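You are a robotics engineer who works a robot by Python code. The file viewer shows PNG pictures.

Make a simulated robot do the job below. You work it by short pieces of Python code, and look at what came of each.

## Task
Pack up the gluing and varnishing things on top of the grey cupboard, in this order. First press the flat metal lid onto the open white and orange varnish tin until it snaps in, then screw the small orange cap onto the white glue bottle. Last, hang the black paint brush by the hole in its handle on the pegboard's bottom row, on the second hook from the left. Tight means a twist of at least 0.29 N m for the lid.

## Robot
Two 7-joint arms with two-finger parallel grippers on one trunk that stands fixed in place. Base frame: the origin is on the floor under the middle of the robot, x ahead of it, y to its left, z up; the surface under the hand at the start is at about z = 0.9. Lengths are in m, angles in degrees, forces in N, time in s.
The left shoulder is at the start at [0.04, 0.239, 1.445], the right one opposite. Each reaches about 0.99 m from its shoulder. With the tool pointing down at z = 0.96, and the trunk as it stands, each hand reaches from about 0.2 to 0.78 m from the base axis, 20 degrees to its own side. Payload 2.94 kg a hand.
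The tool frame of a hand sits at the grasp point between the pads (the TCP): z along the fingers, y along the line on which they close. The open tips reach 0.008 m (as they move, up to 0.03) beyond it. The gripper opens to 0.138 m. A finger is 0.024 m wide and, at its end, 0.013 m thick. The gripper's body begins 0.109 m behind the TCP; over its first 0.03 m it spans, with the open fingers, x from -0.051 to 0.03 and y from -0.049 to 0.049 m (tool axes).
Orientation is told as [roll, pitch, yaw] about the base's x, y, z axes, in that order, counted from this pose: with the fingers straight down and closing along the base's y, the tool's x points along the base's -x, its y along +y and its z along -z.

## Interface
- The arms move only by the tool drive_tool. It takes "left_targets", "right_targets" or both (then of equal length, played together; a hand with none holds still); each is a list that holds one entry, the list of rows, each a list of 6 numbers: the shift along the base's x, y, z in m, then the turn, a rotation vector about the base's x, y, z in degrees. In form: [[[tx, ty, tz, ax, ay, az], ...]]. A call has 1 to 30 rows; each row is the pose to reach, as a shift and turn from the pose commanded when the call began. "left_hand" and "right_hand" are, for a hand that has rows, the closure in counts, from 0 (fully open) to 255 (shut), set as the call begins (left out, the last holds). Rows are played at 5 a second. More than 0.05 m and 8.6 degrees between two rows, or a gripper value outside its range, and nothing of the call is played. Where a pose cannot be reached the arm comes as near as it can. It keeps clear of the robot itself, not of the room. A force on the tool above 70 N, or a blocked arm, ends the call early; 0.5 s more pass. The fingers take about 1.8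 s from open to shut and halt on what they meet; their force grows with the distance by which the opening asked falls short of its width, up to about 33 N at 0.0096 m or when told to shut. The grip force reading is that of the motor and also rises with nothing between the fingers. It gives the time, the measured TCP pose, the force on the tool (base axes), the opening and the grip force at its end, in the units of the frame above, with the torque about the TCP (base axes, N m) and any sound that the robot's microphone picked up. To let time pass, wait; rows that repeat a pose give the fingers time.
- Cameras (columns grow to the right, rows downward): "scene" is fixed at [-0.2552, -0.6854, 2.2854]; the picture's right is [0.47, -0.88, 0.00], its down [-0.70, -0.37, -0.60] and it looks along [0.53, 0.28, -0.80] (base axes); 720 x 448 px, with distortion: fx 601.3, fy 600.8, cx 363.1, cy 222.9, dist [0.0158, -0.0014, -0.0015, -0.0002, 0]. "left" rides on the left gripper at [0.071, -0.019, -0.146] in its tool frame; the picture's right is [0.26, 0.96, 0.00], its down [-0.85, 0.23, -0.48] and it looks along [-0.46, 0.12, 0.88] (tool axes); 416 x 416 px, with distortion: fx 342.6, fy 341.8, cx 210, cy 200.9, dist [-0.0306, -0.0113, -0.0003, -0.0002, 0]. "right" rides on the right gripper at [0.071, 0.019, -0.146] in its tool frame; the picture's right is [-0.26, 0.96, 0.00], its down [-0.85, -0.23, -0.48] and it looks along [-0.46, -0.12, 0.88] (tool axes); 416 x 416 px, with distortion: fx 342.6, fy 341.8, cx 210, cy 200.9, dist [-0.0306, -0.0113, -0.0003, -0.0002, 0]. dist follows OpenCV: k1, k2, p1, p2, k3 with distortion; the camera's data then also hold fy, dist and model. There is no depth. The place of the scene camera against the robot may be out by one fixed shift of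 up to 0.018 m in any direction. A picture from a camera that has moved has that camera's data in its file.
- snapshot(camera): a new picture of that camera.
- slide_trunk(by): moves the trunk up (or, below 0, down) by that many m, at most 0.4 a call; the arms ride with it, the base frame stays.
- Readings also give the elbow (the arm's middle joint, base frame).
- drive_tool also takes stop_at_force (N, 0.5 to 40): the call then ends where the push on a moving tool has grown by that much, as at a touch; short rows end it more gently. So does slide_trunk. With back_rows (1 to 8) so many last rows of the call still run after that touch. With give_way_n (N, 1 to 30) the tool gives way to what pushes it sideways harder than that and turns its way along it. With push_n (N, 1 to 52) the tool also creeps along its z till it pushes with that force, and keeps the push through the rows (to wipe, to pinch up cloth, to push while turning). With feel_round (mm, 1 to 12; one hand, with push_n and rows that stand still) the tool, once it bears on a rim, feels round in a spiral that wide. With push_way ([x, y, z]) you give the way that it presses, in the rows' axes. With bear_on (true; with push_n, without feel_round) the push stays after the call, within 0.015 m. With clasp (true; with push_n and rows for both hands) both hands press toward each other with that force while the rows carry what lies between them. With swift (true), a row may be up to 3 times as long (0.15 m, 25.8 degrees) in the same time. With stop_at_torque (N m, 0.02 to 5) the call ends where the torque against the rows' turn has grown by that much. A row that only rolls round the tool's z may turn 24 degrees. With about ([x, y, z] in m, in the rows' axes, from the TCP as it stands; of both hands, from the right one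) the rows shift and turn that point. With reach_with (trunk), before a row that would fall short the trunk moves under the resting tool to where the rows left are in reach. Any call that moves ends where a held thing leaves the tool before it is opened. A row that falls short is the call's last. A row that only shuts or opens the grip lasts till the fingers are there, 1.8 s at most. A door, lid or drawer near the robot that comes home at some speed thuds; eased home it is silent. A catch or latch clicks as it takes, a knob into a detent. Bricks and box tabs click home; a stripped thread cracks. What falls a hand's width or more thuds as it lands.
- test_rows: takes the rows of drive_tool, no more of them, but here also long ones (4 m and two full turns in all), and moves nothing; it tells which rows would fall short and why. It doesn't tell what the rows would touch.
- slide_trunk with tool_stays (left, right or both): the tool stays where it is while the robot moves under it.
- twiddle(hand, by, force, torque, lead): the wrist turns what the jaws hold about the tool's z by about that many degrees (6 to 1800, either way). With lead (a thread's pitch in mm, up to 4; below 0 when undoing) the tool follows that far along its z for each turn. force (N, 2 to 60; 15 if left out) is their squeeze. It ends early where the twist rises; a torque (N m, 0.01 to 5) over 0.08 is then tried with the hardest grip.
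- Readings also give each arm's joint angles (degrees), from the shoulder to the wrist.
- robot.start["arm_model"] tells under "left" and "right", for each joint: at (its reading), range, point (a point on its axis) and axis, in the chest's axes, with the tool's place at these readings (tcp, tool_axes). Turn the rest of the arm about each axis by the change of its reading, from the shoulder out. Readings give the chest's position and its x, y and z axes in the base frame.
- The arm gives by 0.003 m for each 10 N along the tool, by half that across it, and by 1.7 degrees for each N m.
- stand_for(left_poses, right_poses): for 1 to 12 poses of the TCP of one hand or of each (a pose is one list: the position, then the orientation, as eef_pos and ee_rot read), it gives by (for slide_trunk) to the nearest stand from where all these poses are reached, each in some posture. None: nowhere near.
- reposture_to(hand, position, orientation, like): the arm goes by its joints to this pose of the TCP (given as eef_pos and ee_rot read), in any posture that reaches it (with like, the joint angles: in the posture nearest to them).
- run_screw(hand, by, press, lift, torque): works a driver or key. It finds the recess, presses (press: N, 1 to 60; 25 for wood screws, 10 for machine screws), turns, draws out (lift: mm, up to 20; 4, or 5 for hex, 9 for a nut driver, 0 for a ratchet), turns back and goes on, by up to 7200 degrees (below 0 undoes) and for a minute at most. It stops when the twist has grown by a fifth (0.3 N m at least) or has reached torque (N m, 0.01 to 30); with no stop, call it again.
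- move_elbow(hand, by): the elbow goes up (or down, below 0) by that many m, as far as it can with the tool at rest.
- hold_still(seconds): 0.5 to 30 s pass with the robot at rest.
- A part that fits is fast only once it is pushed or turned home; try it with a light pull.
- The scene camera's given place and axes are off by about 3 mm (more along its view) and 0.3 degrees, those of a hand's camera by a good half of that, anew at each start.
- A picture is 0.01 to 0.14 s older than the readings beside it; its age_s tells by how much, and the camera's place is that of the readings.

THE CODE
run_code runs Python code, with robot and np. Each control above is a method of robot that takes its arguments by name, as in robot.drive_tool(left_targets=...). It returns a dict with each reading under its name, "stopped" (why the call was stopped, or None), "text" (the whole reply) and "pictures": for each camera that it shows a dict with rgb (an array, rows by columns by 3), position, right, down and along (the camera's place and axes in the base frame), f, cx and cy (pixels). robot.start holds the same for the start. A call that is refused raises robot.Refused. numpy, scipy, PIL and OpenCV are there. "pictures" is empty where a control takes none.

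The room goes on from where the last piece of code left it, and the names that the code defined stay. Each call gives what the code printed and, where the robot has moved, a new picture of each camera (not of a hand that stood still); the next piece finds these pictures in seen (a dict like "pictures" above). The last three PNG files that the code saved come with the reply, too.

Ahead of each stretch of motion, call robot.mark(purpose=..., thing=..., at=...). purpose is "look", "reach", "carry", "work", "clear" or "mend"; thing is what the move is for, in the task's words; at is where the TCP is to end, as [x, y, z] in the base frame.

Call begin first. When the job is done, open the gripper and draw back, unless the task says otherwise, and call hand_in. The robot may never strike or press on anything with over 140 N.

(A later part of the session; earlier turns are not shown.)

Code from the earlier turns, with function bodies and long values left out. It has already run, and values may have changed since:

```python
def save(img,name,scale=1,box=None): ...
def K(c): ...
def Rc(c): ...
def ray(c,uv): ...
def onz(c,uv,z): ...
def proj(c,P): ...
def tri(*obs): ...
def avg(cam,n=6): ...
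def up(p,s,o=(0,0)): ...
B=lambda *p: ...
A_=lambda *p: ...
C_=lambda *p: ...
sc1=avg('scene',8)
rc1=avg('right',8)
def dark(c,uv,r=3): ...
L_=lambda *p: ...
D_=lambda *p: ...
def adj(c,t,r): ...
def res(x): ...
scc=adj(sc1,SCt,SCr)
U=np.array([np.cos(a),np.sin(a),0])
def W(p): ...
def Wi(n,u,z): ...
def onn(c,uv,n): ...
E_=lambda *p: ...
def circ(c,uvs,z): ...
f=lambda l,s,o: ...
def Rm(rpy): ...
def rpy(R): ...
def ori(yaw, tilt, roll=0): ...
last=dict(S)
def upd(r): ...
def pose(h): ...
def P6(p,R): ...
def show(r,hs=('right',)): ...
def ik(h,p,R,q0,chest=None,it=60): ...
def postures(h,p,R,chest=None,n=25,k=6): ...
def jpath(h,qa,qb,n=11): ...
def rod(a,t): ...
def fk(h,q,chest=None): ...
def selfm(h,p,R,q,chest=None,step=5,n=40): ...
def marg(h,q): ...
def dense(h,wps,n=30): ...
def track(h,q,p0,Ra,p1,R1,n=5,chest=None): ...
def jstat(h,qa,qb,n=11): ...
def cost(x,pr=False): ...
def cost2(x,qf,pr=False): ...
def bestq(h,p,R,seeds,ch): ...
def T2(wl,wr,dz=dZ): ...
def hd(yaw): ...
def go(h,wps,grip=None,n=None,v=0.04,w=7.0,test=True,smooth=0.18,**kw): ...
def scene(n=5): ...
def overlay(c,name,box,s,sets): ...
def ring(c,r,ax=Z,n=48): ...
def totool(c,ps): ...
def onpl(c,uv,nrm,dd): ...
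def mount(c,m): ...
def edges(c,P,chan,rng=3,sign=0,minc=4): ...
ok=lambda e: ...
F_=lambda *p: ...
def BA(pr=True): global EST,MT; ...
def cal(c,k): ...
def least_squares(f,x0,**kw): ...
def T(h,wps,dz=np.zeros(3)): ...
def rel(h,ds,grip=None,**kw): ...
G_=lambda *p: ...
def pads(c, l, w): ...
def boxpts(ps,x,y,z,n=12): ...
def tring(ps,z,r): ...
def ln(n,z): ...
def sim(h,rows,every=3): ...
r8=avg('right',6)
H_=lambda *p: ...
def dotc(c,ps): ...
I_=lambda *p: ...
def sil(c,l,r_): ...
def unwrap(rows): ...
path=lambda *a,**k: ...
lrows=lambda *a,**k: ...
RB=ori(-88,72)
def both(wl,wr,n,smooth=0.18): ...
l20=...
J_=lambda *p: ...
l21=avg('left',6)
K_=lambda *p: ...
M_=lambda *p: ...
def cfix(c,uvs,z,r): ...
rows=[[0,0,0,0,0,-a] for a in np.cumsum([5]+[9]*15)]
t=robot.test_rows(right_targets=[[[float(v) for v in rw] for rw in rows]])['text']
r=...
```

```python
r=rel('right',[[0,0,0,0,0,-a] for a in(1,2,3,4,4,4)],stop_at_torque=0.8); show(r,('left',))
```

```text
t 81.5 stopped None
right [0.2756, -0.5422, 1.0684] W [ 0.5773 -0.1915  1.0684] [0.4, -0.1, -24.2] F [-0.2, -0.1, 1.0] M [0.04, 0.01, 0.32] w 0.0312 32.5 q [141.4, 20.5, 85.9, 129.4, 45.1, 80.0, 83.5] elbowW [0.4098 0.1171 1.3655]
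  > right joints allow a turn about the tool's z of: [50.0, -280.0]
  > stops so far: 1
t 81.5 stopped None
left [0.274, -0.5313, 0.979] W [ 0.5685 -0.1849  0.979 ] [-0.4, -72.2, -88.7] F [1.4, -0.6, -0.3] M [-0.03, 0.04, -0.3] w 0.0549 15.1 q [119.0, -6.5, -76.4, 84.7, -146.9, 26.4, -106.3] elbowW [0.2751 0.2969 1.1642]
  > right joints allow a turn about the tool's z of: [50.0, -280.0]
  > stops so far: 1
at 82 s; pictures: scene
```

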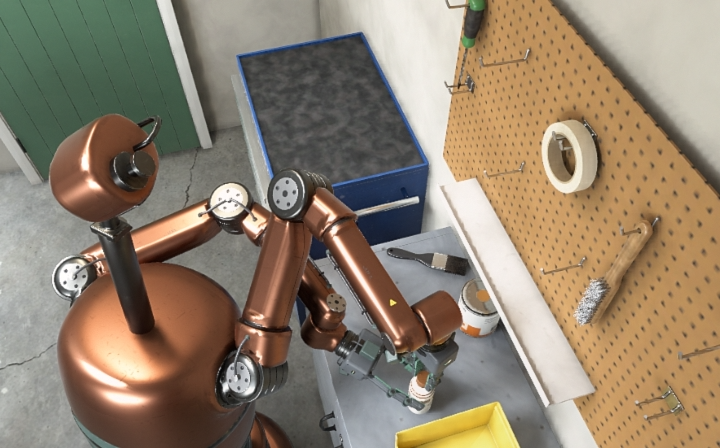

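```python
r=rel('right',[[0,0,0,0,0,-a] for a in(1,2,3,4,4,4)],stop_at_torque=0.25); show(r,('left',))
l26=avg('left',4); save(l26['rgb'],'b.png',6,(105,140,285,355))
```

```text
t 82.8 stopped None
right [0.2761, -0.5421, 1.0693] W [ 0.5776 -0.1911  1.0693] [0.2, 0.1, -28.8] F [-1.2, 1.2, 1.1] M [0.0, 0.03, 0.42] w 0.0312 32.7 q [139.9, 20.5, 85.2, 129.3, 45.7, 81.3, 87.2] elbowW [0.4145 0.1225 1.357 ]
  > right joints allow a turn about the tool's z of: [40.0, -280.0]
  > stops so far: 1
t 82.8 stopped None
left [0.2746, -0.5317, 0.9795] W [ 0.5692 -0.1848  0.9795] [-0.7, -72.3, -88.3] F [1.6, -1.9, 0.1] M [0.01, 0.14, -0.4] w 0.0549 14.9 q [119.1, -6.4, -76.5, 84.5, -146.6, 26.1, -106.3] elbowW [0.2712 0.2953 1.1647]
  > right joints allow a turn about the tool's z of: [40.0, -280.0]
  > stops so far: 1
at 83 s; pictures: scene, right, b.png
```

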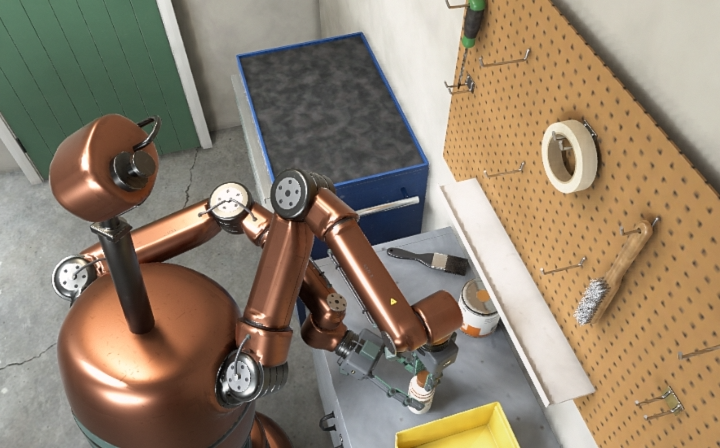

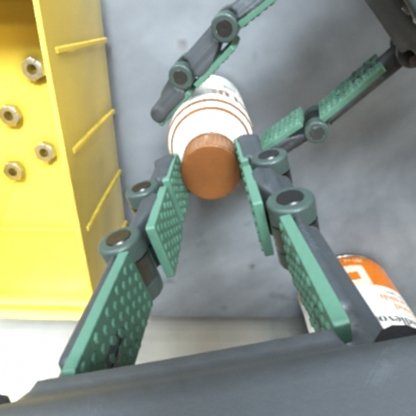

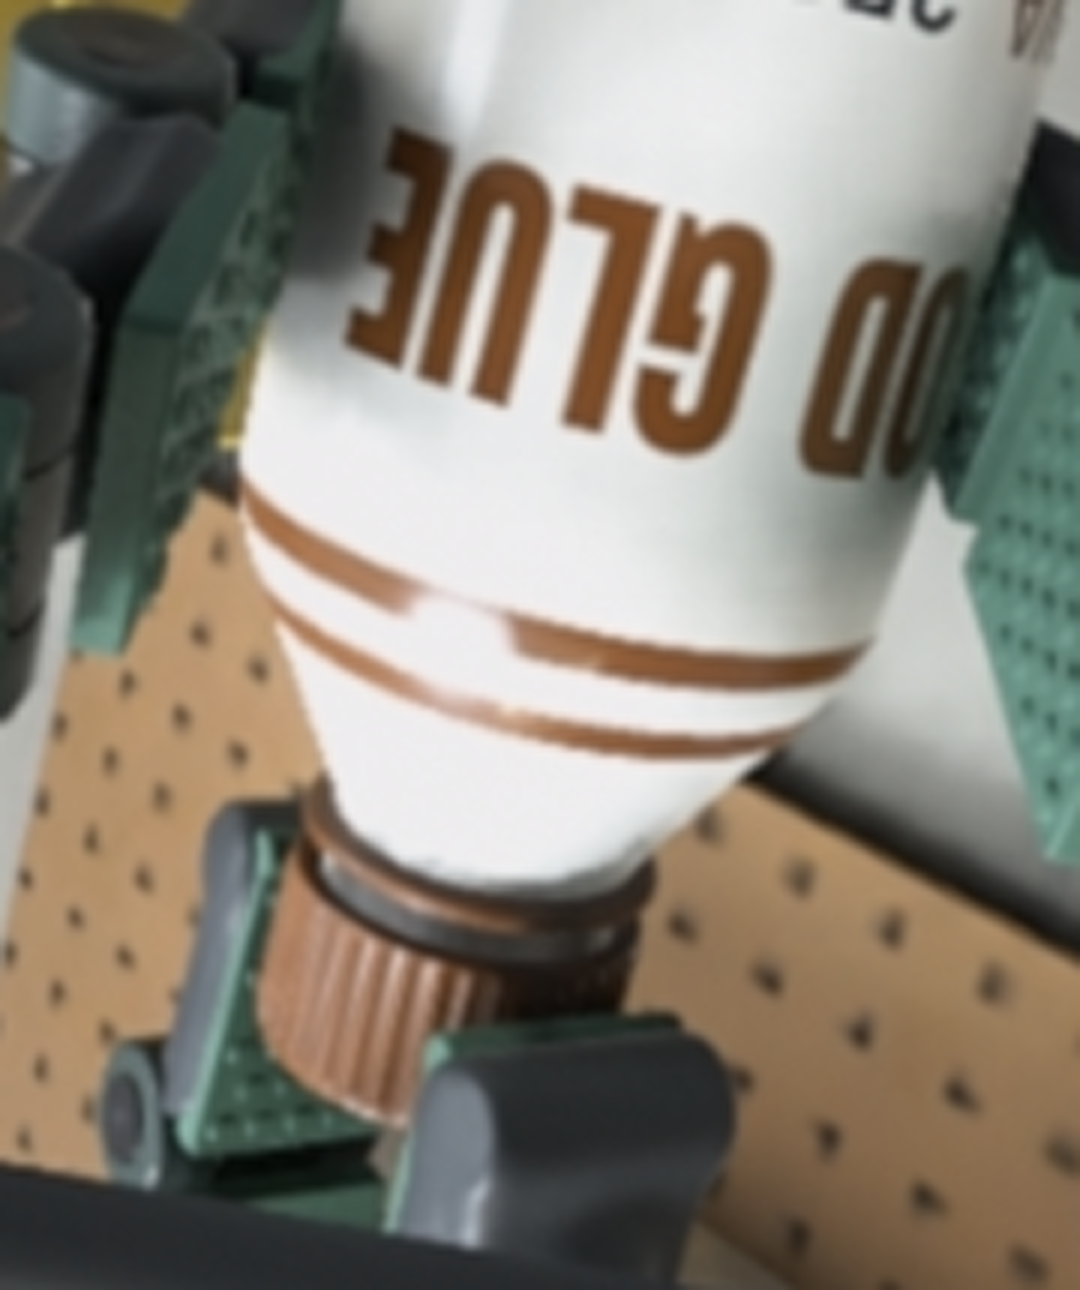

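```python
print('shelf back right under',W(tri((scc,D_(827,1457)),(l21,C_(545,937)))[0]), 'on wall',W(onn(l21,C_(600,985),0.824)),W(onn(l21,C_(715,1068),0.824)),W(onn(l20,C_(640,880),0.824)),W(onn(l20,C_(1030,1098),0.824)))
q,e=tri((scc,D_(582,1535)),(l21,C_(381,997))); print('front right',W(q),e)
print('board corner',W(onn(l20,C_(390,575),0.824)))
for nm,uv in dict(b1=C_(742,205),b2=C_(838,293),f1=C_(912,100),f2=C_(995,176),f3=C_(1112,88),f4=C_(1040,3)).items(): print(nm,W(onz(r8,uv,0.908)),W(onz(r8,uv,0.916)))
save(sc1['rgb'],'a.png',14,(380,238,478,284))
save(sc1['rgb'],'b.png',24,(478,155,532,185))
save(rc1['rgb'],'c.png',16,(238,196,305,270))
```

```text
shelf back right under [ 0.8294 -0.3716  1.2152] on wall [ 0.824  -0.3269  1.2166] [ 0.824  -0.258   1.2179] [ 0.824  -0.3047  1.2176] [ 0.824  -0.0908  1.2144]
front right [ 0.728  -0.3733  1.2189] [0.001, 0.001]
board corner [ 0.824  -0.5537  1.1182]
b1 [0.8135 0.0984 0.908 ] [0.806  0.0945 0.916 ]
b2 [0.8498 0.1425 0.908 ] [0.841 0.137 0.916]
f1 [0.7756 0.1354 0.908 ] [0.7695 0.1301 0.916 ]
f2 [0.7995 0.1736 0.908 ] [0.7926 0.1669 0.916 ]
f3 [0.7678 0.1928 0.908 ] [0.7619 0.1854 0.916 ]
f4 [0.7458 0.1569 0.908 ] [0.7408 0.1509 0.916 ]
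at 83 s; pictures: a.png, b.png, c.png
```

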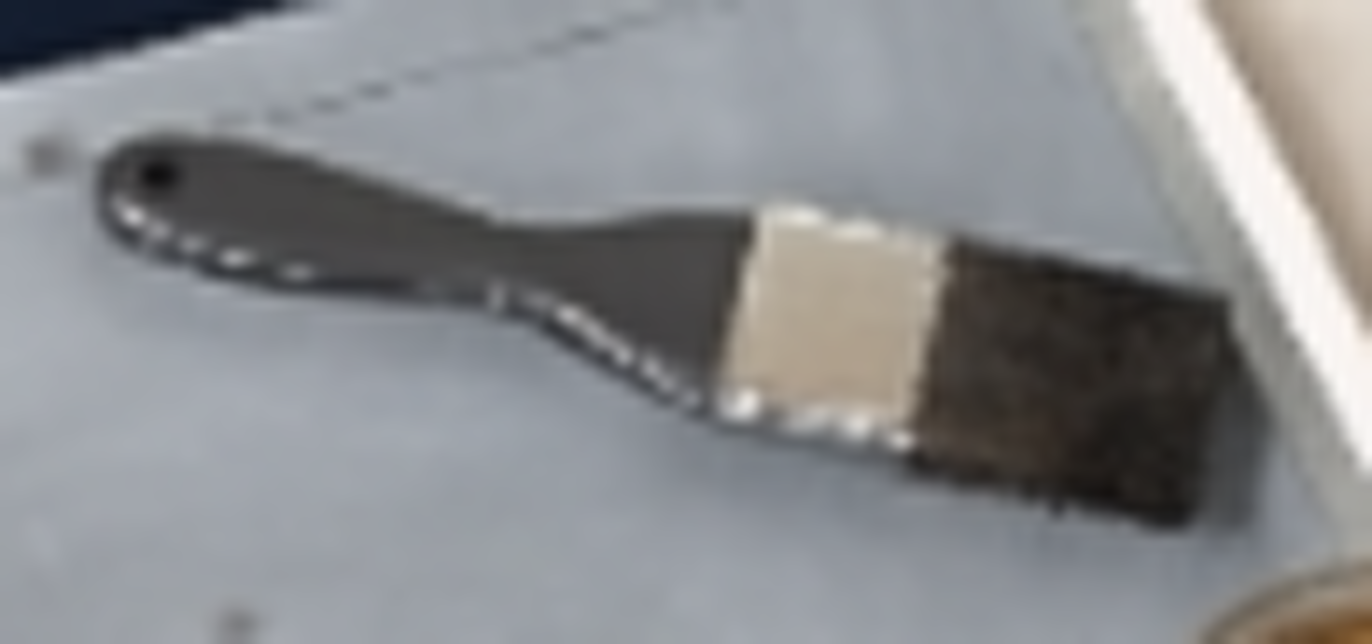

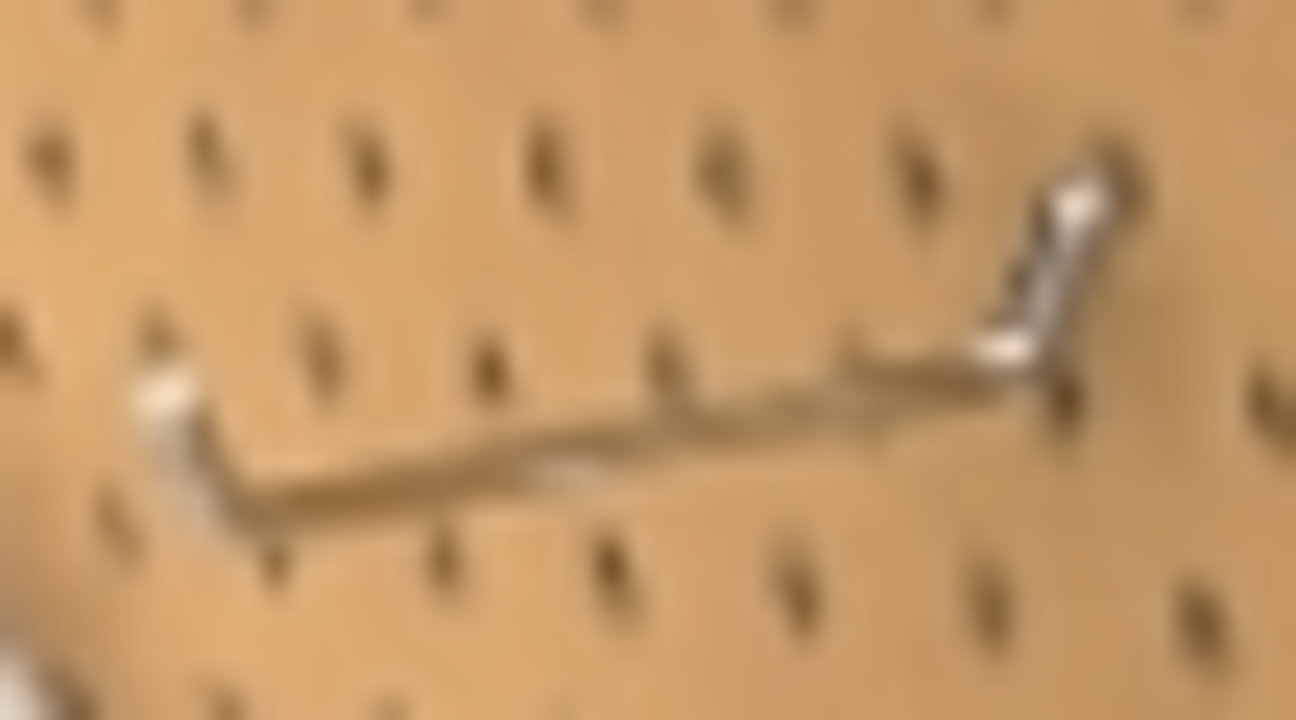

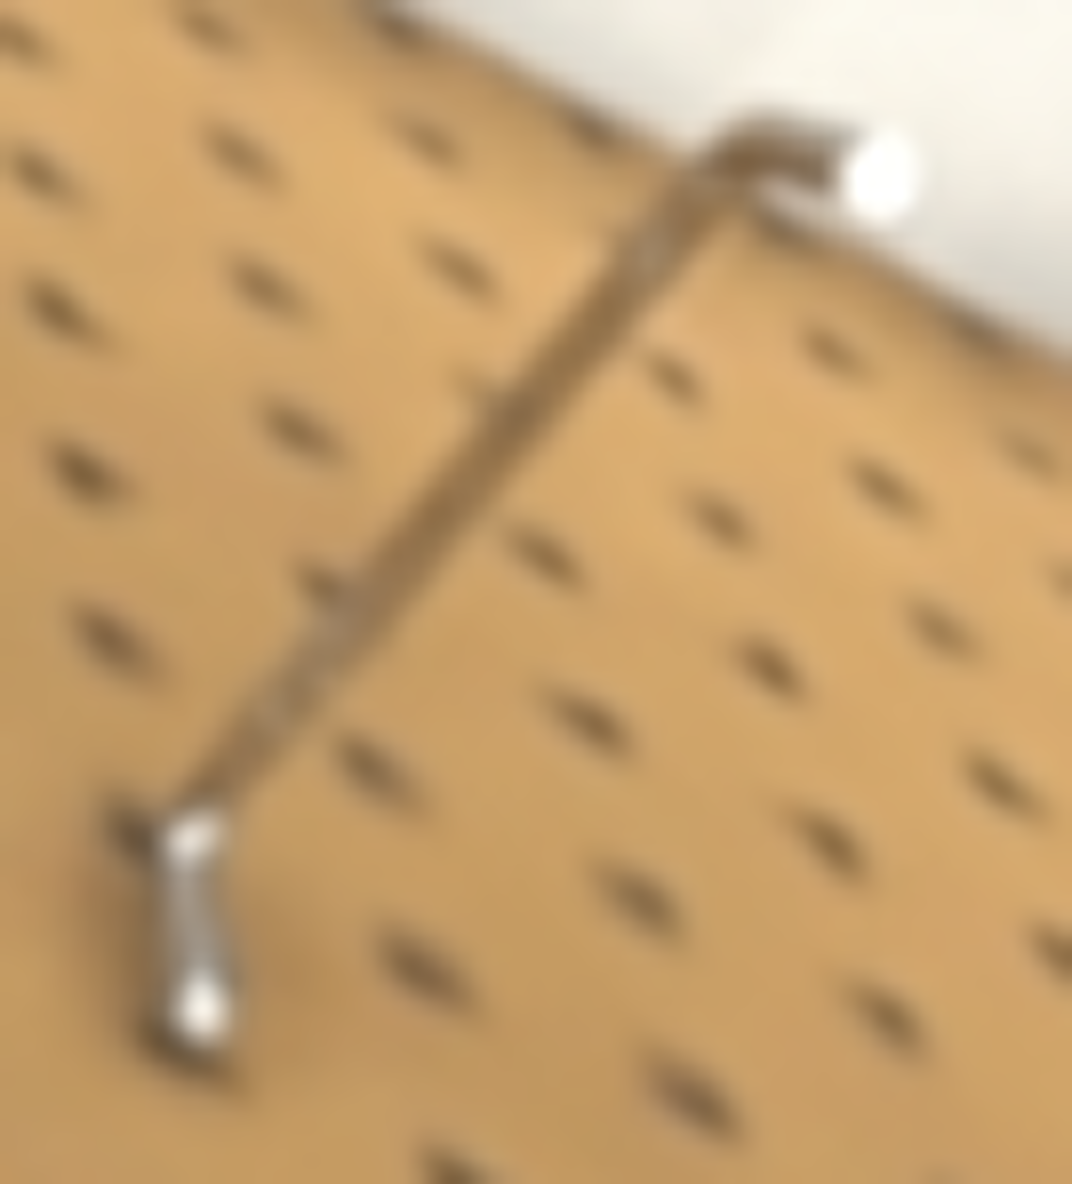

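```python
Q_=lambda *p: up(p,24,(478,155)); O_=lambda *p: up(p,16,(238,196)); BR_=lambda *p: up(p,14,(380,238))
for nm,a,b in(('tip',Q_(166,397),O_(880,178)),('bend',Q_(232,520),O_(742,148)),('base',Q_(1020,368),O_(185,828)),('top',Q_(1082,203),O_(203,1008)),('hole',Q_(1112,180),O_(188,1045))):
    q,e=tri((scc,a),(rc1,b)); print(nm,W(q),e,'s',W(onpl(scc,a,U,0.0105)),'r',W(onpl(rc1,b,U,0.0105)))
for nm,p in dict(hole=(158,177),end=(103,168),fat_u=(230,142),fat_d=(212,235),neck_u=(510,226),neck_d=(503,275),f0=(745,300),f1=(928,330),tip=(1210,408)).items(): q=onz(scc,BR_(*p),0.9145); print(nm,q,W(q))
hA=onz(scc,BR_(158,177),0.9145); hB=onz(scc,BR_(928,330),0.916); print(np.degrees(np.arctan2(*(hB-hA)[[1,0]])))
```

```text
tip [0.7424 0.0103 1.4384] [0.0, 0.0] s [0.7425 0.0105 1.4381] r [0.7425 0.0105 1.4379]
bend [0.7506 0.0092 1.4222] [0.0001, 0.0001] s [0.7513 0.0105 1.4207] r [0.7517 0.0105 1.4195]
base [0.8204 0.0097 1.4163] [0.0005, 0.0005] s [0.8214 0.0105 1.4155] r [0.8208 0.0105 1.4147]
top [0.8225 0.0107 1.4342] [0.0002, 0.0002] s [0.8225 0.0105 1.4346] r [0.8221 0.0105 1.4346]
hole [0.8243 0.0103 1.4367] [0.0002, 0.0002] s [0.8247 0.0105 1.4365] r [0.8244 0.0105 1.4362]
hole [ 0.624  -0.2954  0.9145] [0.6514 0.2289 0.9145]
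end [ 0.6209 -0.2849  0.9145] [0.6417 0.2342 0.9145]
fat_u [ 0.6382 -0.3043  0.9145] [0.6677 0.2327 0.9145]
fat_d [ 0.6166 -0.3109  0.9145] [0.657  0.2127 0.9145]
neck_u [ 0.6459 -0.3617  0.9145] [0.7135 0.1972 0.9145]
neck_d [ 0.6347 -0.3654  0.9145] [0.7082 0.1868 0.9145]
f0 [ 0.6515 -0.4096  0.9145] [0.7512 0.1672 0.9145]
f1 [ 0.6618 -0.4439  0.9145] [0.7826 0.15   0.9145]
tip [ 0.6706 -0.4992  0.9145] [0.8278 0.1169 0.9145]
-76.12024176029912
at 83 s; pictures: none, as the robot has not moved
```

```python
pl,Rl=pose('left'); pr,Rr=pose('right')
HOLE=np.array([0.6243,-0.2955,0.9145]); YB=-76.3; TAU=11
RBG=ori(YB,TAU); BG=HOLE+0.062*hd(YB)-0.024*np.sin(np.radians(TAU))*hd(YB); BG[2]=0.934
wl=[(pl-0.10*Rl[:,2],RB),([0.40,-0.22,1.09],ori(-88,70)),([0.54,0.02,1.34],ori(-92,65))]
wr1=[(pr+[0,0,0.04],ori(0,0)),(Wi(0.595,-0.12,1.11),ori(140,0))]
wr2=[(Wi(0.63,0.08,1.05),ori(230,3)),(BG+[0,0,0.05],RBG)]
wr3=[(BG,RBG),(BG+Wi(-0.02,0,0.04),RBG),(Wi(0.60,0.17,1.10),ori(YB-10,TAU)),(Wi(0.60,0.08,1.22),ori(YB-80,5)),(Wi(0.62,0.01,1.40),ori(135.3,-10)),(Wi(0.68,0.01,1.46),ori(135.3,-16)),(Wi(0.69,0.01,1.42),ori(135.3,-16)),(Wi(0.70,0.01,1.39),ori(135.3,-45)),(Wi(0.73,0.01,1.37),ori(135.3,-72))]
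WL=wl+[wl[-1]]*(len(wr2)+len(wr3)); WR=[wr1[0],(Wi(0.59,-0.15,1.11),ori(70,0)),wr1[1]]+wr2+wr3
print(robot.test_rows(left_targets=[lrows('left',WL)],right_targets=[lrows('right',WR)])['text'])
sim('right',lrows('right',WR),1); sim('left',lrows('left',wl),1)
```

```text
every row is in reach
0 [149.  20.  86. 124.  38.  80.  67.] tcp [ 0.578 -0.191  1.109] wr [ 0.578 -0.191  1.366] hub [ 0.48  -0.229  1.366] elb [0.37 0.1  1.4 ] 0.0
1 [166.  21. 102. 121.  27.  70.  19.] tcp [ 0.59 -0.15  1.11] wr [ 0.59  -0.15   1.367] hub [ 0.514 -0.222  1.367] elb [0.3  0.04 1.46] 0.0
2 [170.  21. 108. 120.  24.  69. -43.] tcp [ 0.595 -0.12   1.11 ] wr [ 0.595 -0.12   1.367] hub [ 0.53  -0.202  1.367] elb [0.29 0.03 1.47] 0.0
3 [168.  25. 144. 111.  20.  60. -96.] tcp [0.63 0.08 1.05] wr [0.629 0.093 1.307] hub [ 0.627 -0.011  1.312] elb [0.31 0.03 1.46] 0.0
4 [ 150.   11.  147.   99.   39.   56. -149.] tcp [0.701 0.199 0.984] wr [0.659 0.225 1.236] hub [0.657 0.12  1.247] elb [0.33 0.16 1.37] 0.0
5 [ 146.    8.  147.  103.   47.   52. -154.] tcp [0.701 0.199 0.934] wr [0.659 0.225 1.186] hub [0.648 0.121 1.195] elb [0.34 0.18 1.34] 0.0
6 [ 150.    6.  145.  104.   45.   56. -153.] tcp [0.681 0.199 0.974] wr [0.639 0.225 1.226] hub [0.63  0.121 1.235] elb [0.31 0.18 1.36] 0.0
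7 [ 164.   -1.  137.  108.   37.   72. -142.] tcp [0.6  0.17 1.1 ] wr [0.563 0.203 1.352] hub [0.555 0.099 1.364] elb [0.21 0.15 1.39] 0.0
8 [158.   4. 110.  97.  35. 101. -91.] tcp [0.6  0.08 1.22] wr [0.608 0.101 1.476] hub [0.568 0.004 1.485] elb [0.26 0.15 1.39] 0.0
9 [160.  16.  89.  72.  40. 115. -29.] tcp [0.62 0.01 1.4 ] wr [0.575 0.01  1.653] hub [ 0.525 -0.082  1.644] elb [0.3  0.08 1.43] 0.0
10 [165.  32. 101.  43.  37. 115. -13.] tcp [0.68 0.01 1.46] wr [0.609 0.01  1.707] hub [ 0.587 -0.093  1.701] elb [ 0.35 -0.01  1.46] 0.0
11 [165.  26. 104.  58.  35. 106. -16.] tcp [0.69 0.01 1.42] wr [0.619 0.01  1.667] hub [ 0.591 -0.091  1.659] elb [0.33 0.02 1.46] 0.0
12 [170.   3. 103. 101.  48.  65. -31.] tcp [0.7  0.01 1.39] wr [0.518 0.01  1.572] hub [ 0.48  -0.08   1.534] elb [0.2  0.1  1.43] 0.0
13 [170.  -7. 115. 128.  97.  32. -68.] tcp [0.73 0.01 1.37] wr [0.486 0.01  1.449] hub [ 0.455 -0.029  1.357] elb [0.16 0.14 1.39] 0.0
0 [ 116.    7.  -73.  105. -147.   36. -105.] tcp [ 0.501 -0.118  1.01 ] wr [0.323 0.049 1.089] hub [0.365 0.048 1.186] elb [0.25 0.38 1.18] 0.0
1 [ 133.   49.  -95.  120. -122.    1. -116.] tcp [0.439 0.125 1.09 ] wr [0.263 0.291 1.178] hub [0.318 0.301 1.267] elb [0.04 0.51 1.33] 0.0
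2 [ 163.   65. -126.   85. -162.  -65.  -64.] tcp [0.37  0.394 1.34 ] wr [0.212 0.565 1.448] hub [0.205 0.504 1.534] elb [-0.12  0.46  1.41] 0.0
at 83 s; pictures: scene
```

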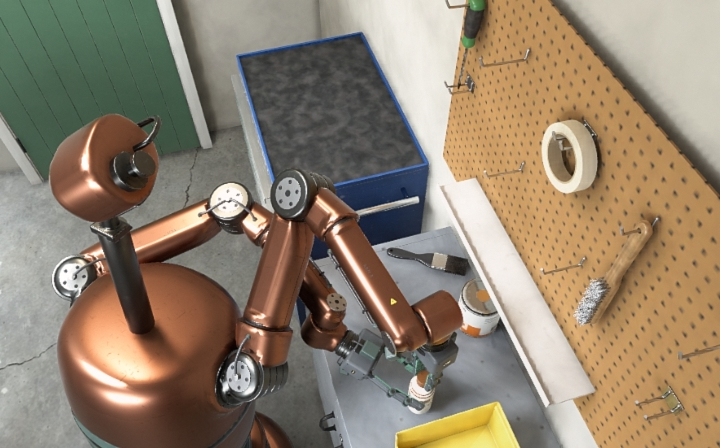

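```python
robot.mark(purpose='clear',thing='white glue bottle with its cap',at=[float(v) for v in wr1[1][0]])
r=rel('right',[[0,0,0]],grip=165)
r=upd(robot.drive_tool(left_targets=[[[0.]*6]*3],right_targets=[[[0,0,z,0,0,0] for z in(0.008,0.022,0.036)]],left_hand=85)); show(r,('right','left'))
pr,Rr=pose('right')
a=dict(left_targets=[path('left',wl,n=26)],right_targets=[path('right',[wr1[1]],n=26)])
for k in a: d=np.diff(np.array(a[k][0]),axis=0); print(np.linalg.norm(d[:,:3],axis=1).max(),np.linalg.norm(d[:,3:],axis=1).max())
t=robot.test_rows(**a)['text']; print(t)
if 'every row' in t and last['left_grip_width']>0.085:
    r=upd(robot.drive_tool(**a)); show(r,('right','left'))
    l27=avg('left',6); posel27=pose('left'); save(l27['rgb'],'a.png',3)
```

```text
t 83.6 stopped None
right [0.2764, -0.5424, 1.0694] W [ 0.578  -0.1911  1.0694] [0.0, -0.3, -29.4] F [0.6, 0.3, 0.3] M [0.03, 0.0, 0.01] w 0.0486 0.1 q [139.8, 20.2, 85.1, 129.7, 46.1, 81.1, 87.5] elbowW [0.4118 0.1244 1.359 ]
  > right joints allow a turn about the tool's z of: [40.0, -280.0]
  > stops so far: 1
t 84.8 stopped None
right [0.2758, -0.5422, 1.1045] W [ 0.5774 -0.1914  1.1045] [0.0, -0.3, -29.4] F [0.1, 0.4, -0.9] M [0.03, 0.0, 0.02] w 0.0486 0.0 q [141.7, 19.9, 81.9, 125.6, 42.5, 84.9, 89.5] elbowW [0.4007 0.1229 1.3697]
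left [0.2748, -0.53, 0.9798] W [ 0.5681 -0.1834  0.9798] [-0.2, -72.4, -88.1] F [-0.4, 0.7, -0.5] M [-0.04, -0.03, 0.03] w 0.092 0.0 q [118.7, -6.5, -76.0, 85.1, -147.3, 27.5, -106.0] elbowW [0.2727 0.2959 1.1648]
  > left joints allow a turn about the tool's z of: [100.0, -130.0]
  > right joints allow a turn about the tool's z of: [50.0, -280.0]
  > stops so far: 1
0.030645316091577883 0.5249530621743503
0.0030723865221327965 7.058334851232186
every row is in reach
t 91.4 stopped None
right [0.3374, -0.5039, 1.1095] W [ 0.5943 -0.1208  1.1095] [0.1, -0.1, 140.1] F [-0.6, 0.0, 0.2] M [-0.03, -0.02, 0.0] w 0.0486 0.0 q [153.2, 14.2, 95.9, 123.1, 37.6, 79.4, -60.7] elbowW [0.3303 0.1202 1.4043]
left [0.5399, 0.0179, 1.3388] W [0.3712 0.3925 1.3388] [-0.3, -65.1, -91.7] F [-0.2, 0.2, 0.6] M [-0.03, 0.03, 0.02] w 0.092 0.1 q [165.6, 63.4, -131.0, 84.1, -158.0, -65.7, -66.8] elbowW [-0.1167  0.4479  1.4267]
  > left joints allow a turn about the tool's z of: [110.0, -240.0]
  > right joints allow a turn about the tool's z of: [260.0, -120.0]
  > stops so far: 1
at 91 s; pictures: scene, right, left, a.png
```

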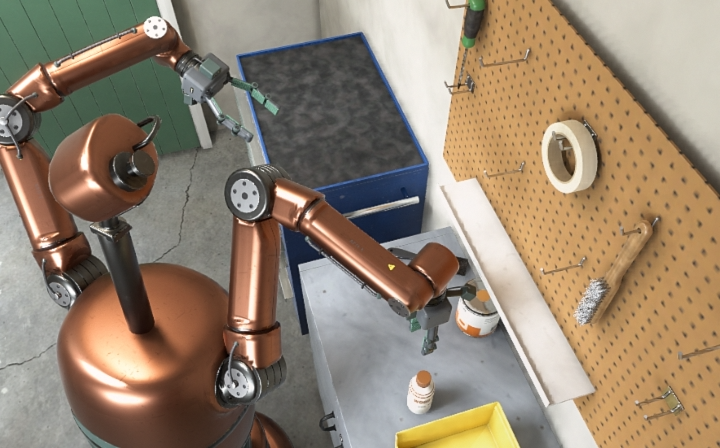

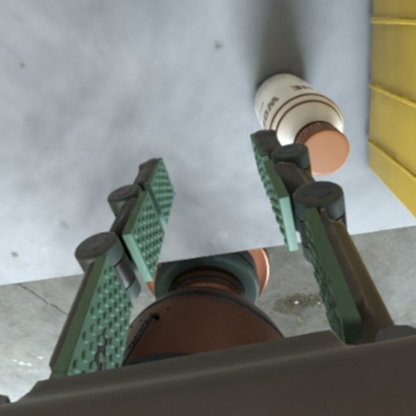

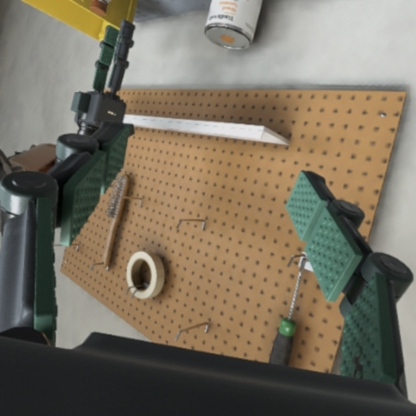

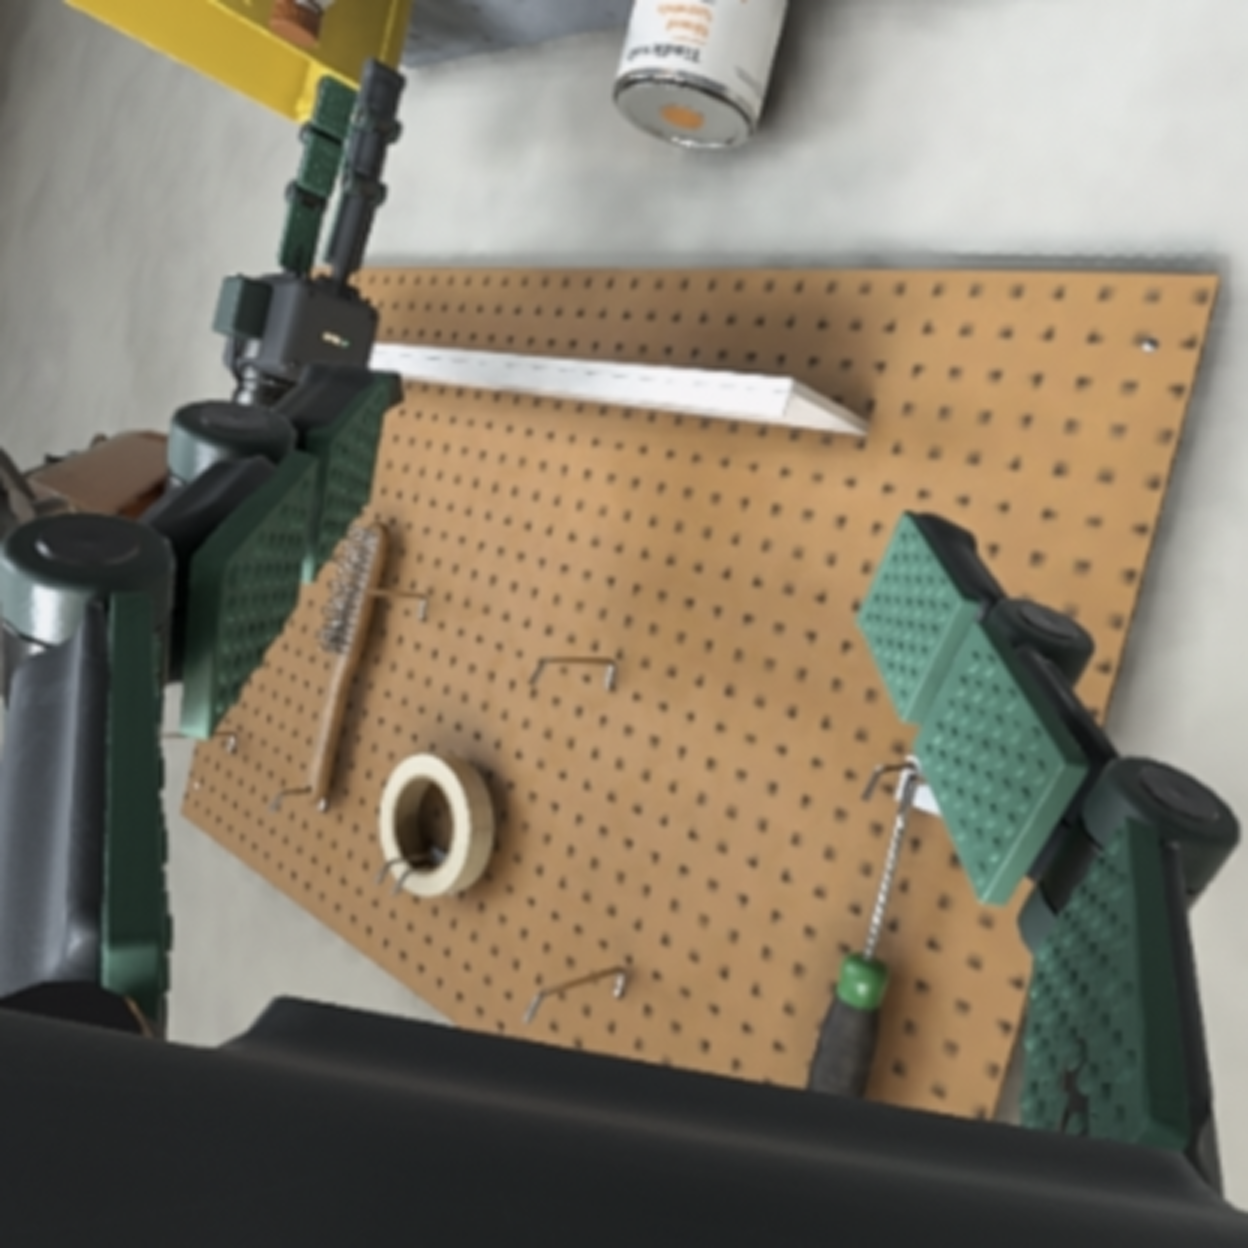

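```python
for nm,a,b,c in(('tip',Q_(166,397),O_(880,178),C_(532,683)),('bend',Q_(232,520),O_(742,148),C_(543,661)),('base',Q_(1020,368),O_(185,828),C_(614,660)),('shelf back',D_(230,390),C_(935,663),C_(866,434)),('lip top',D_(40,420),C_(1050,543),C_(783,418))):
    q,e=tri((scc,a),(rc1,b),(l27,c)); print(nm,W(q),e)
print('front bottom',W(onn(l27,C_(792,378),0.725)))
robot.mark(purpose='reach',thing='black paint brush',at=[float(v) for v in BG])
r=go('right',[wr2[0],(BG+Wi(-0.008,0.005,0.045),RBG)],n=22,grip=170)
r28=avg('right',8); pose28=pose('right'); save(r28['rgb'],'a.png',3)
```

```text
tip [0.7438 0.0123 1.4369] [0.0008, 0.0014, 0.0022]
bend [0.7515 0.0105 1.4217] [0.0008, 0.001, 0.0018]
base [0.8223 0.0119 1.4146] [0.0006, 0.0016, 0.0021]
shelf back [0.8261 0.1666 1.2259] [0.002, 0.002, 0.002]
lip top [0.7293 0.1663 1.2399] [0.0029, 0.0027, 0.0038]
front bottom [0.725  0.1724 1.2206]
t 96.3 stopped None
right [0.6353, -0.3418, 0.9792] W [0.692  0.2039 0.9792] [-0.1, -10.9, -76.3] F [0.0, -0.1, 0.6] M [0.02, -0.02, -0.01] w 0.0452 0.0 q [143.1, -2.1, 133.9, 103.3, 56.6, 65.6, -160.2] elbowW [0.3029 0.215  1.3071]
  > right joints allow a turn about the tool's z of: [340.0, -20.0]
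  > stops so far: 1
at 96 s; pictures: scene, right, a.png
```

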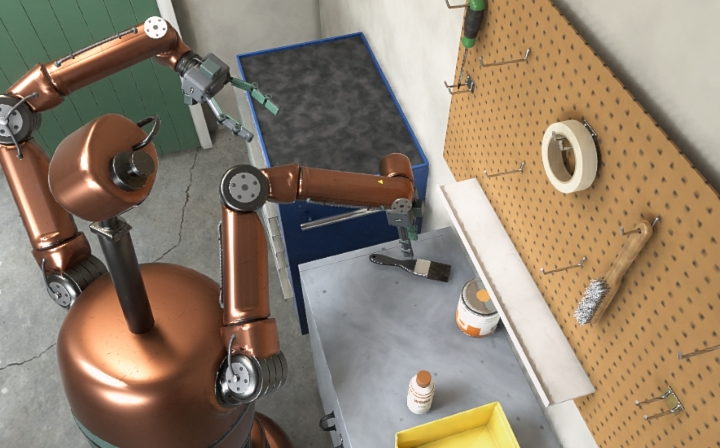

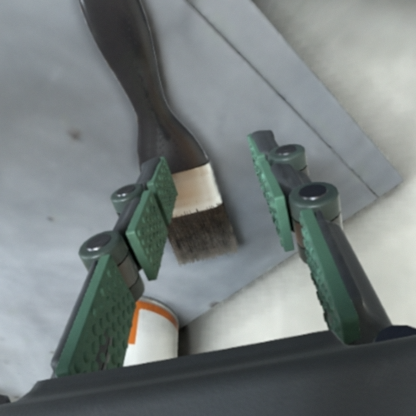

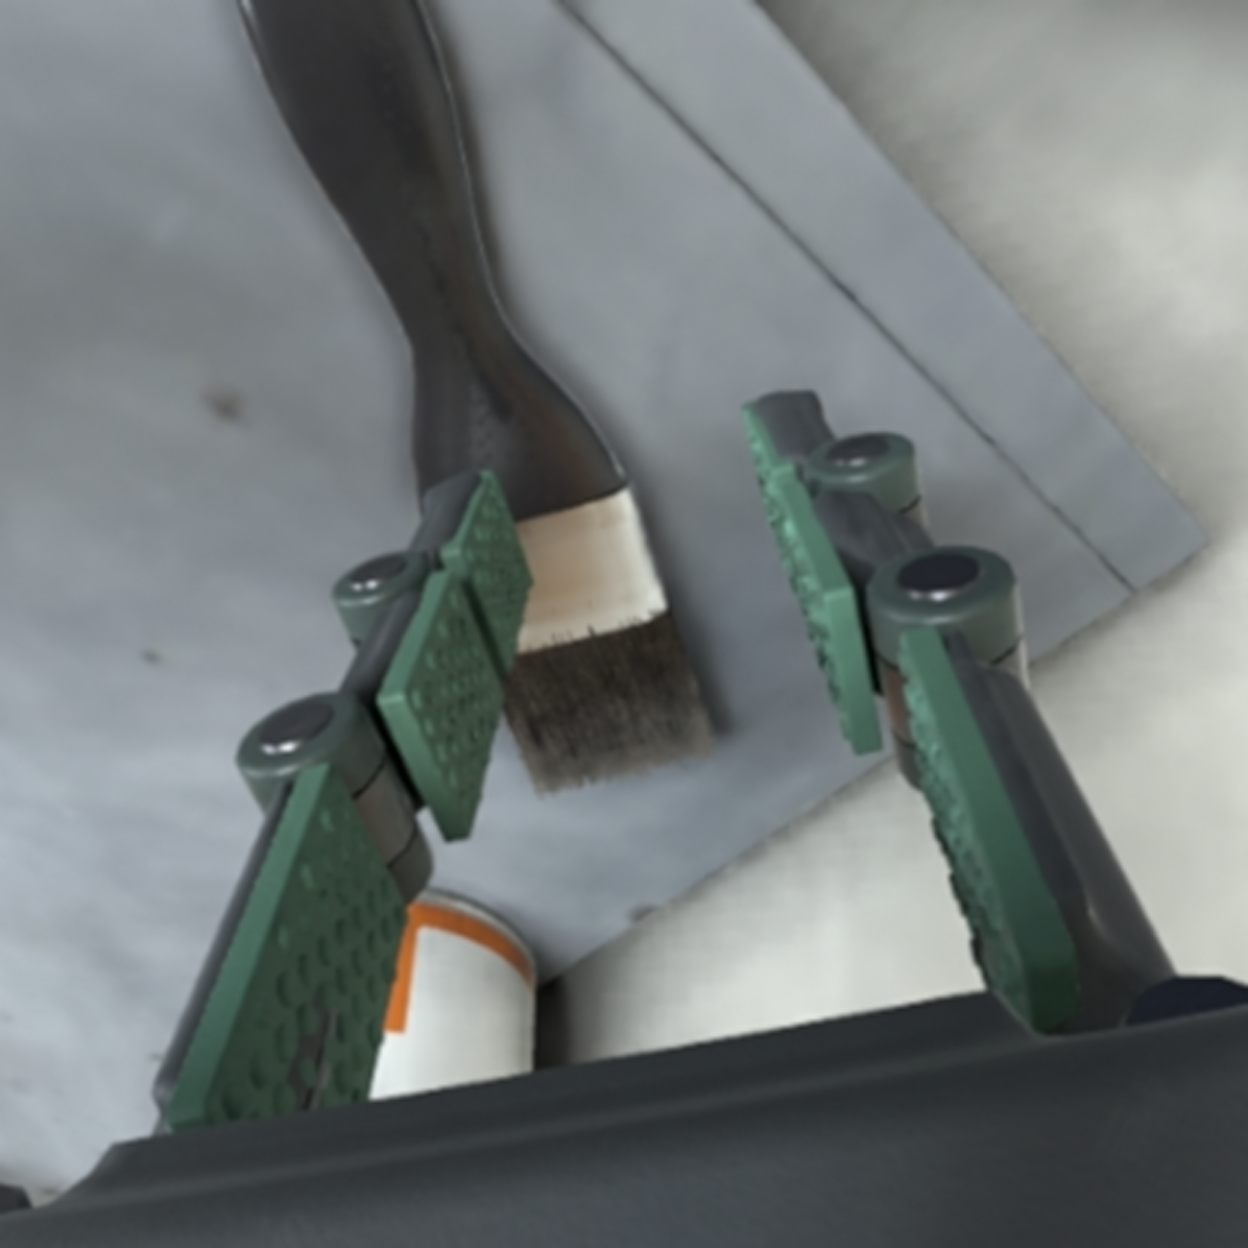

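```python
s28=scene(8); save(s28['rgb'],'a.png',14,(362,244,460,290))
r28b=avg('right',4); print(np.abs(r28b['rgb'].astype(float)-r28['rgb']).mean())
Le=[(238,5),(275,110),(330,205),(385,295),(412,355),(414,440),(420,500)]; Re=[(425,3),(458,100),(480,200),(497,290),(527,352),(592,415),(628,480)]
for z in(0.908,):
    A=np.array([onz(r28,C_(*p),z) for p in Le]); Bq=np.array([onz(r28,C_(*p),z) for p in Re])
    for P in(A,Bq): print(np.c_[(P-pose28[0])@hd(YB),(P-pose28[0])@hd(YB+90)])
for nm,p,z in(('f0',(628,488),.912),('f1',(667,608),.912),('t1',(713,752),.908),('t0',(540,795),.908),('s2',(225,405),.9)): q=onz(r28,C_(*p),z); print(nm,q,(q-pose28[0])@hd(YB),(q-pose28[0])@hd(YB+90))
```

```text
2.8742603550295858
[[-0.0826 -0.0422]
 [-0.0653 -0.0439]
 [-0.0469 -0.0416]
 [-0.0273 -0.0388]
 [-0.0136 -0.0386]
 [ 0.0054 -0.046 ]
 [ 0.0205 -0.0508]]
[[-0.074  -0.0115]
 [-0.0577 -0.0116]
 [-0.0398 -0.0139]
 [-0.022  -0.0168]
 [-0.0075 -0.0153]
 [ 0.0107 -0.0064]
 [ 0.0292 -0.0032]]
f0 [ 0.6389 -0.3706  0.912 ] 0.028841329544456017 -0.0033356037694344705
f1 [ 0.6477 -0.4064  0.912 ] 0.06575106118864149 -0.003242240594305829
t1 [ 0.6613 -0.4643  0.908 ] 0.12512807936922632 -0.0037865064891999377
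t0 [ 0.6102 -0.4789  0.908 ] 0.12730608929325993 -0.05682013629286572
s2 [ 0.5497 -0.3512  0.9   ] -0.011129519187045325 -0.08540428349712796
at 96 s; pictures: a.png
```

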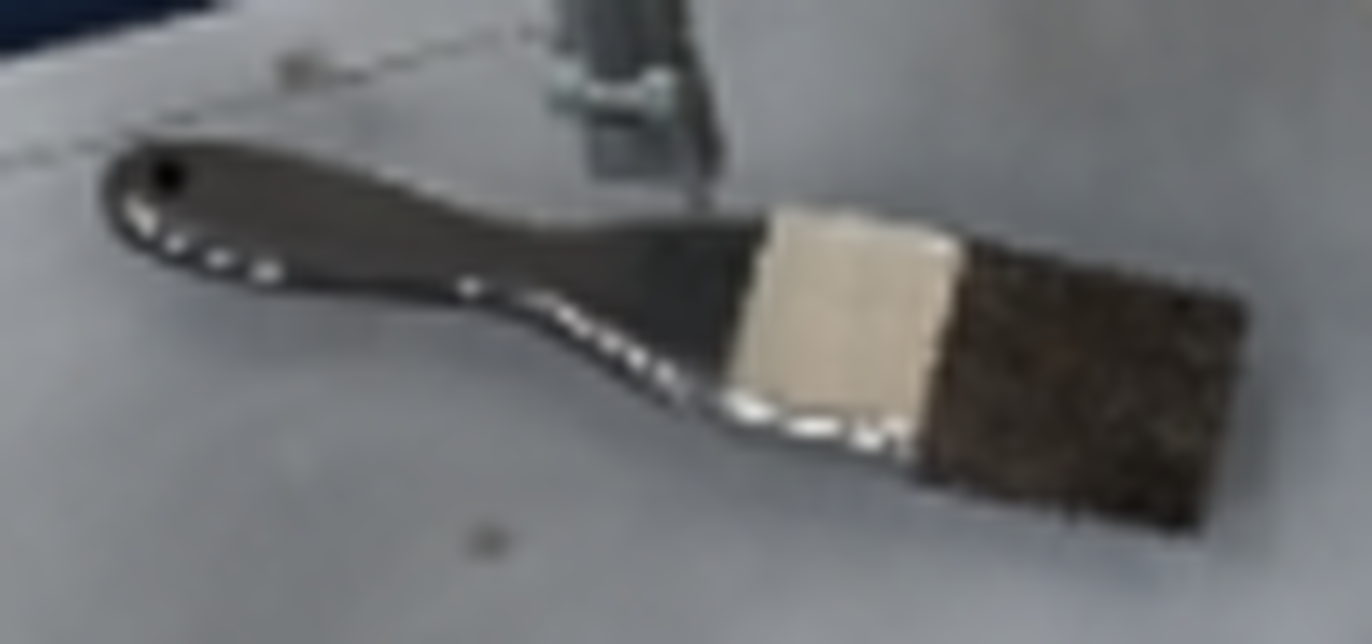

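```python
BR2=lambda *p: up(p,14,(362,244))
hA=onz(s28,BR2(168,177),0.9145); hB=onz(s28,BR2(941,333),0.916); p28=pose28[0]
print(hA,(hA-p28)@hd(YB),(hA-p28)@hd(YB+90),np.degrees(np.arctan2(*(hB-hA)[[1,0]])))
BG=p28-0.0235*hd(YB)-0.0288*hd(YB+90); BG[2]=0.9325
robot.mark(purpose='reach',thing='black paint brush',at=[float(v) for v in BG])
r=go('right',[(BG+[0,0,0.022],ori(YB,0))],n=6)
r29=avg('right',8); pose29=pose('right'); save(r29['rgb'],'a.png',3); save(np.clip(r29['rgb']*1.8,0,255).astype(np.uint8),'b.png',10,(125,0,245,100))
```

```text
[ 0.5839 -0.2625  0.9145] -0.08926144075176777 -0.031167205567695495 -76.15479430430564
t 97.9 stopped None
right [0.6022, -0.3263, 0.9552] W [0.6576 0.1917 0.9552] [0.4, -0.2, -76.3] F [0.1, 0.3, -1.2] M [0.01, -0.03, -0.03] w 0.0452 0.1 q [144.8, 2.2, 137.9, 108.8, 58.8, 67.9, -166.0] elbowW [0.3151 0.1998 1.3266]
  > right joints allow a turn about the tool's z of: [350.0, -10.0]
  > stops so far: 1
at 98 s; pictures: scene, right, a.png, b.png
```

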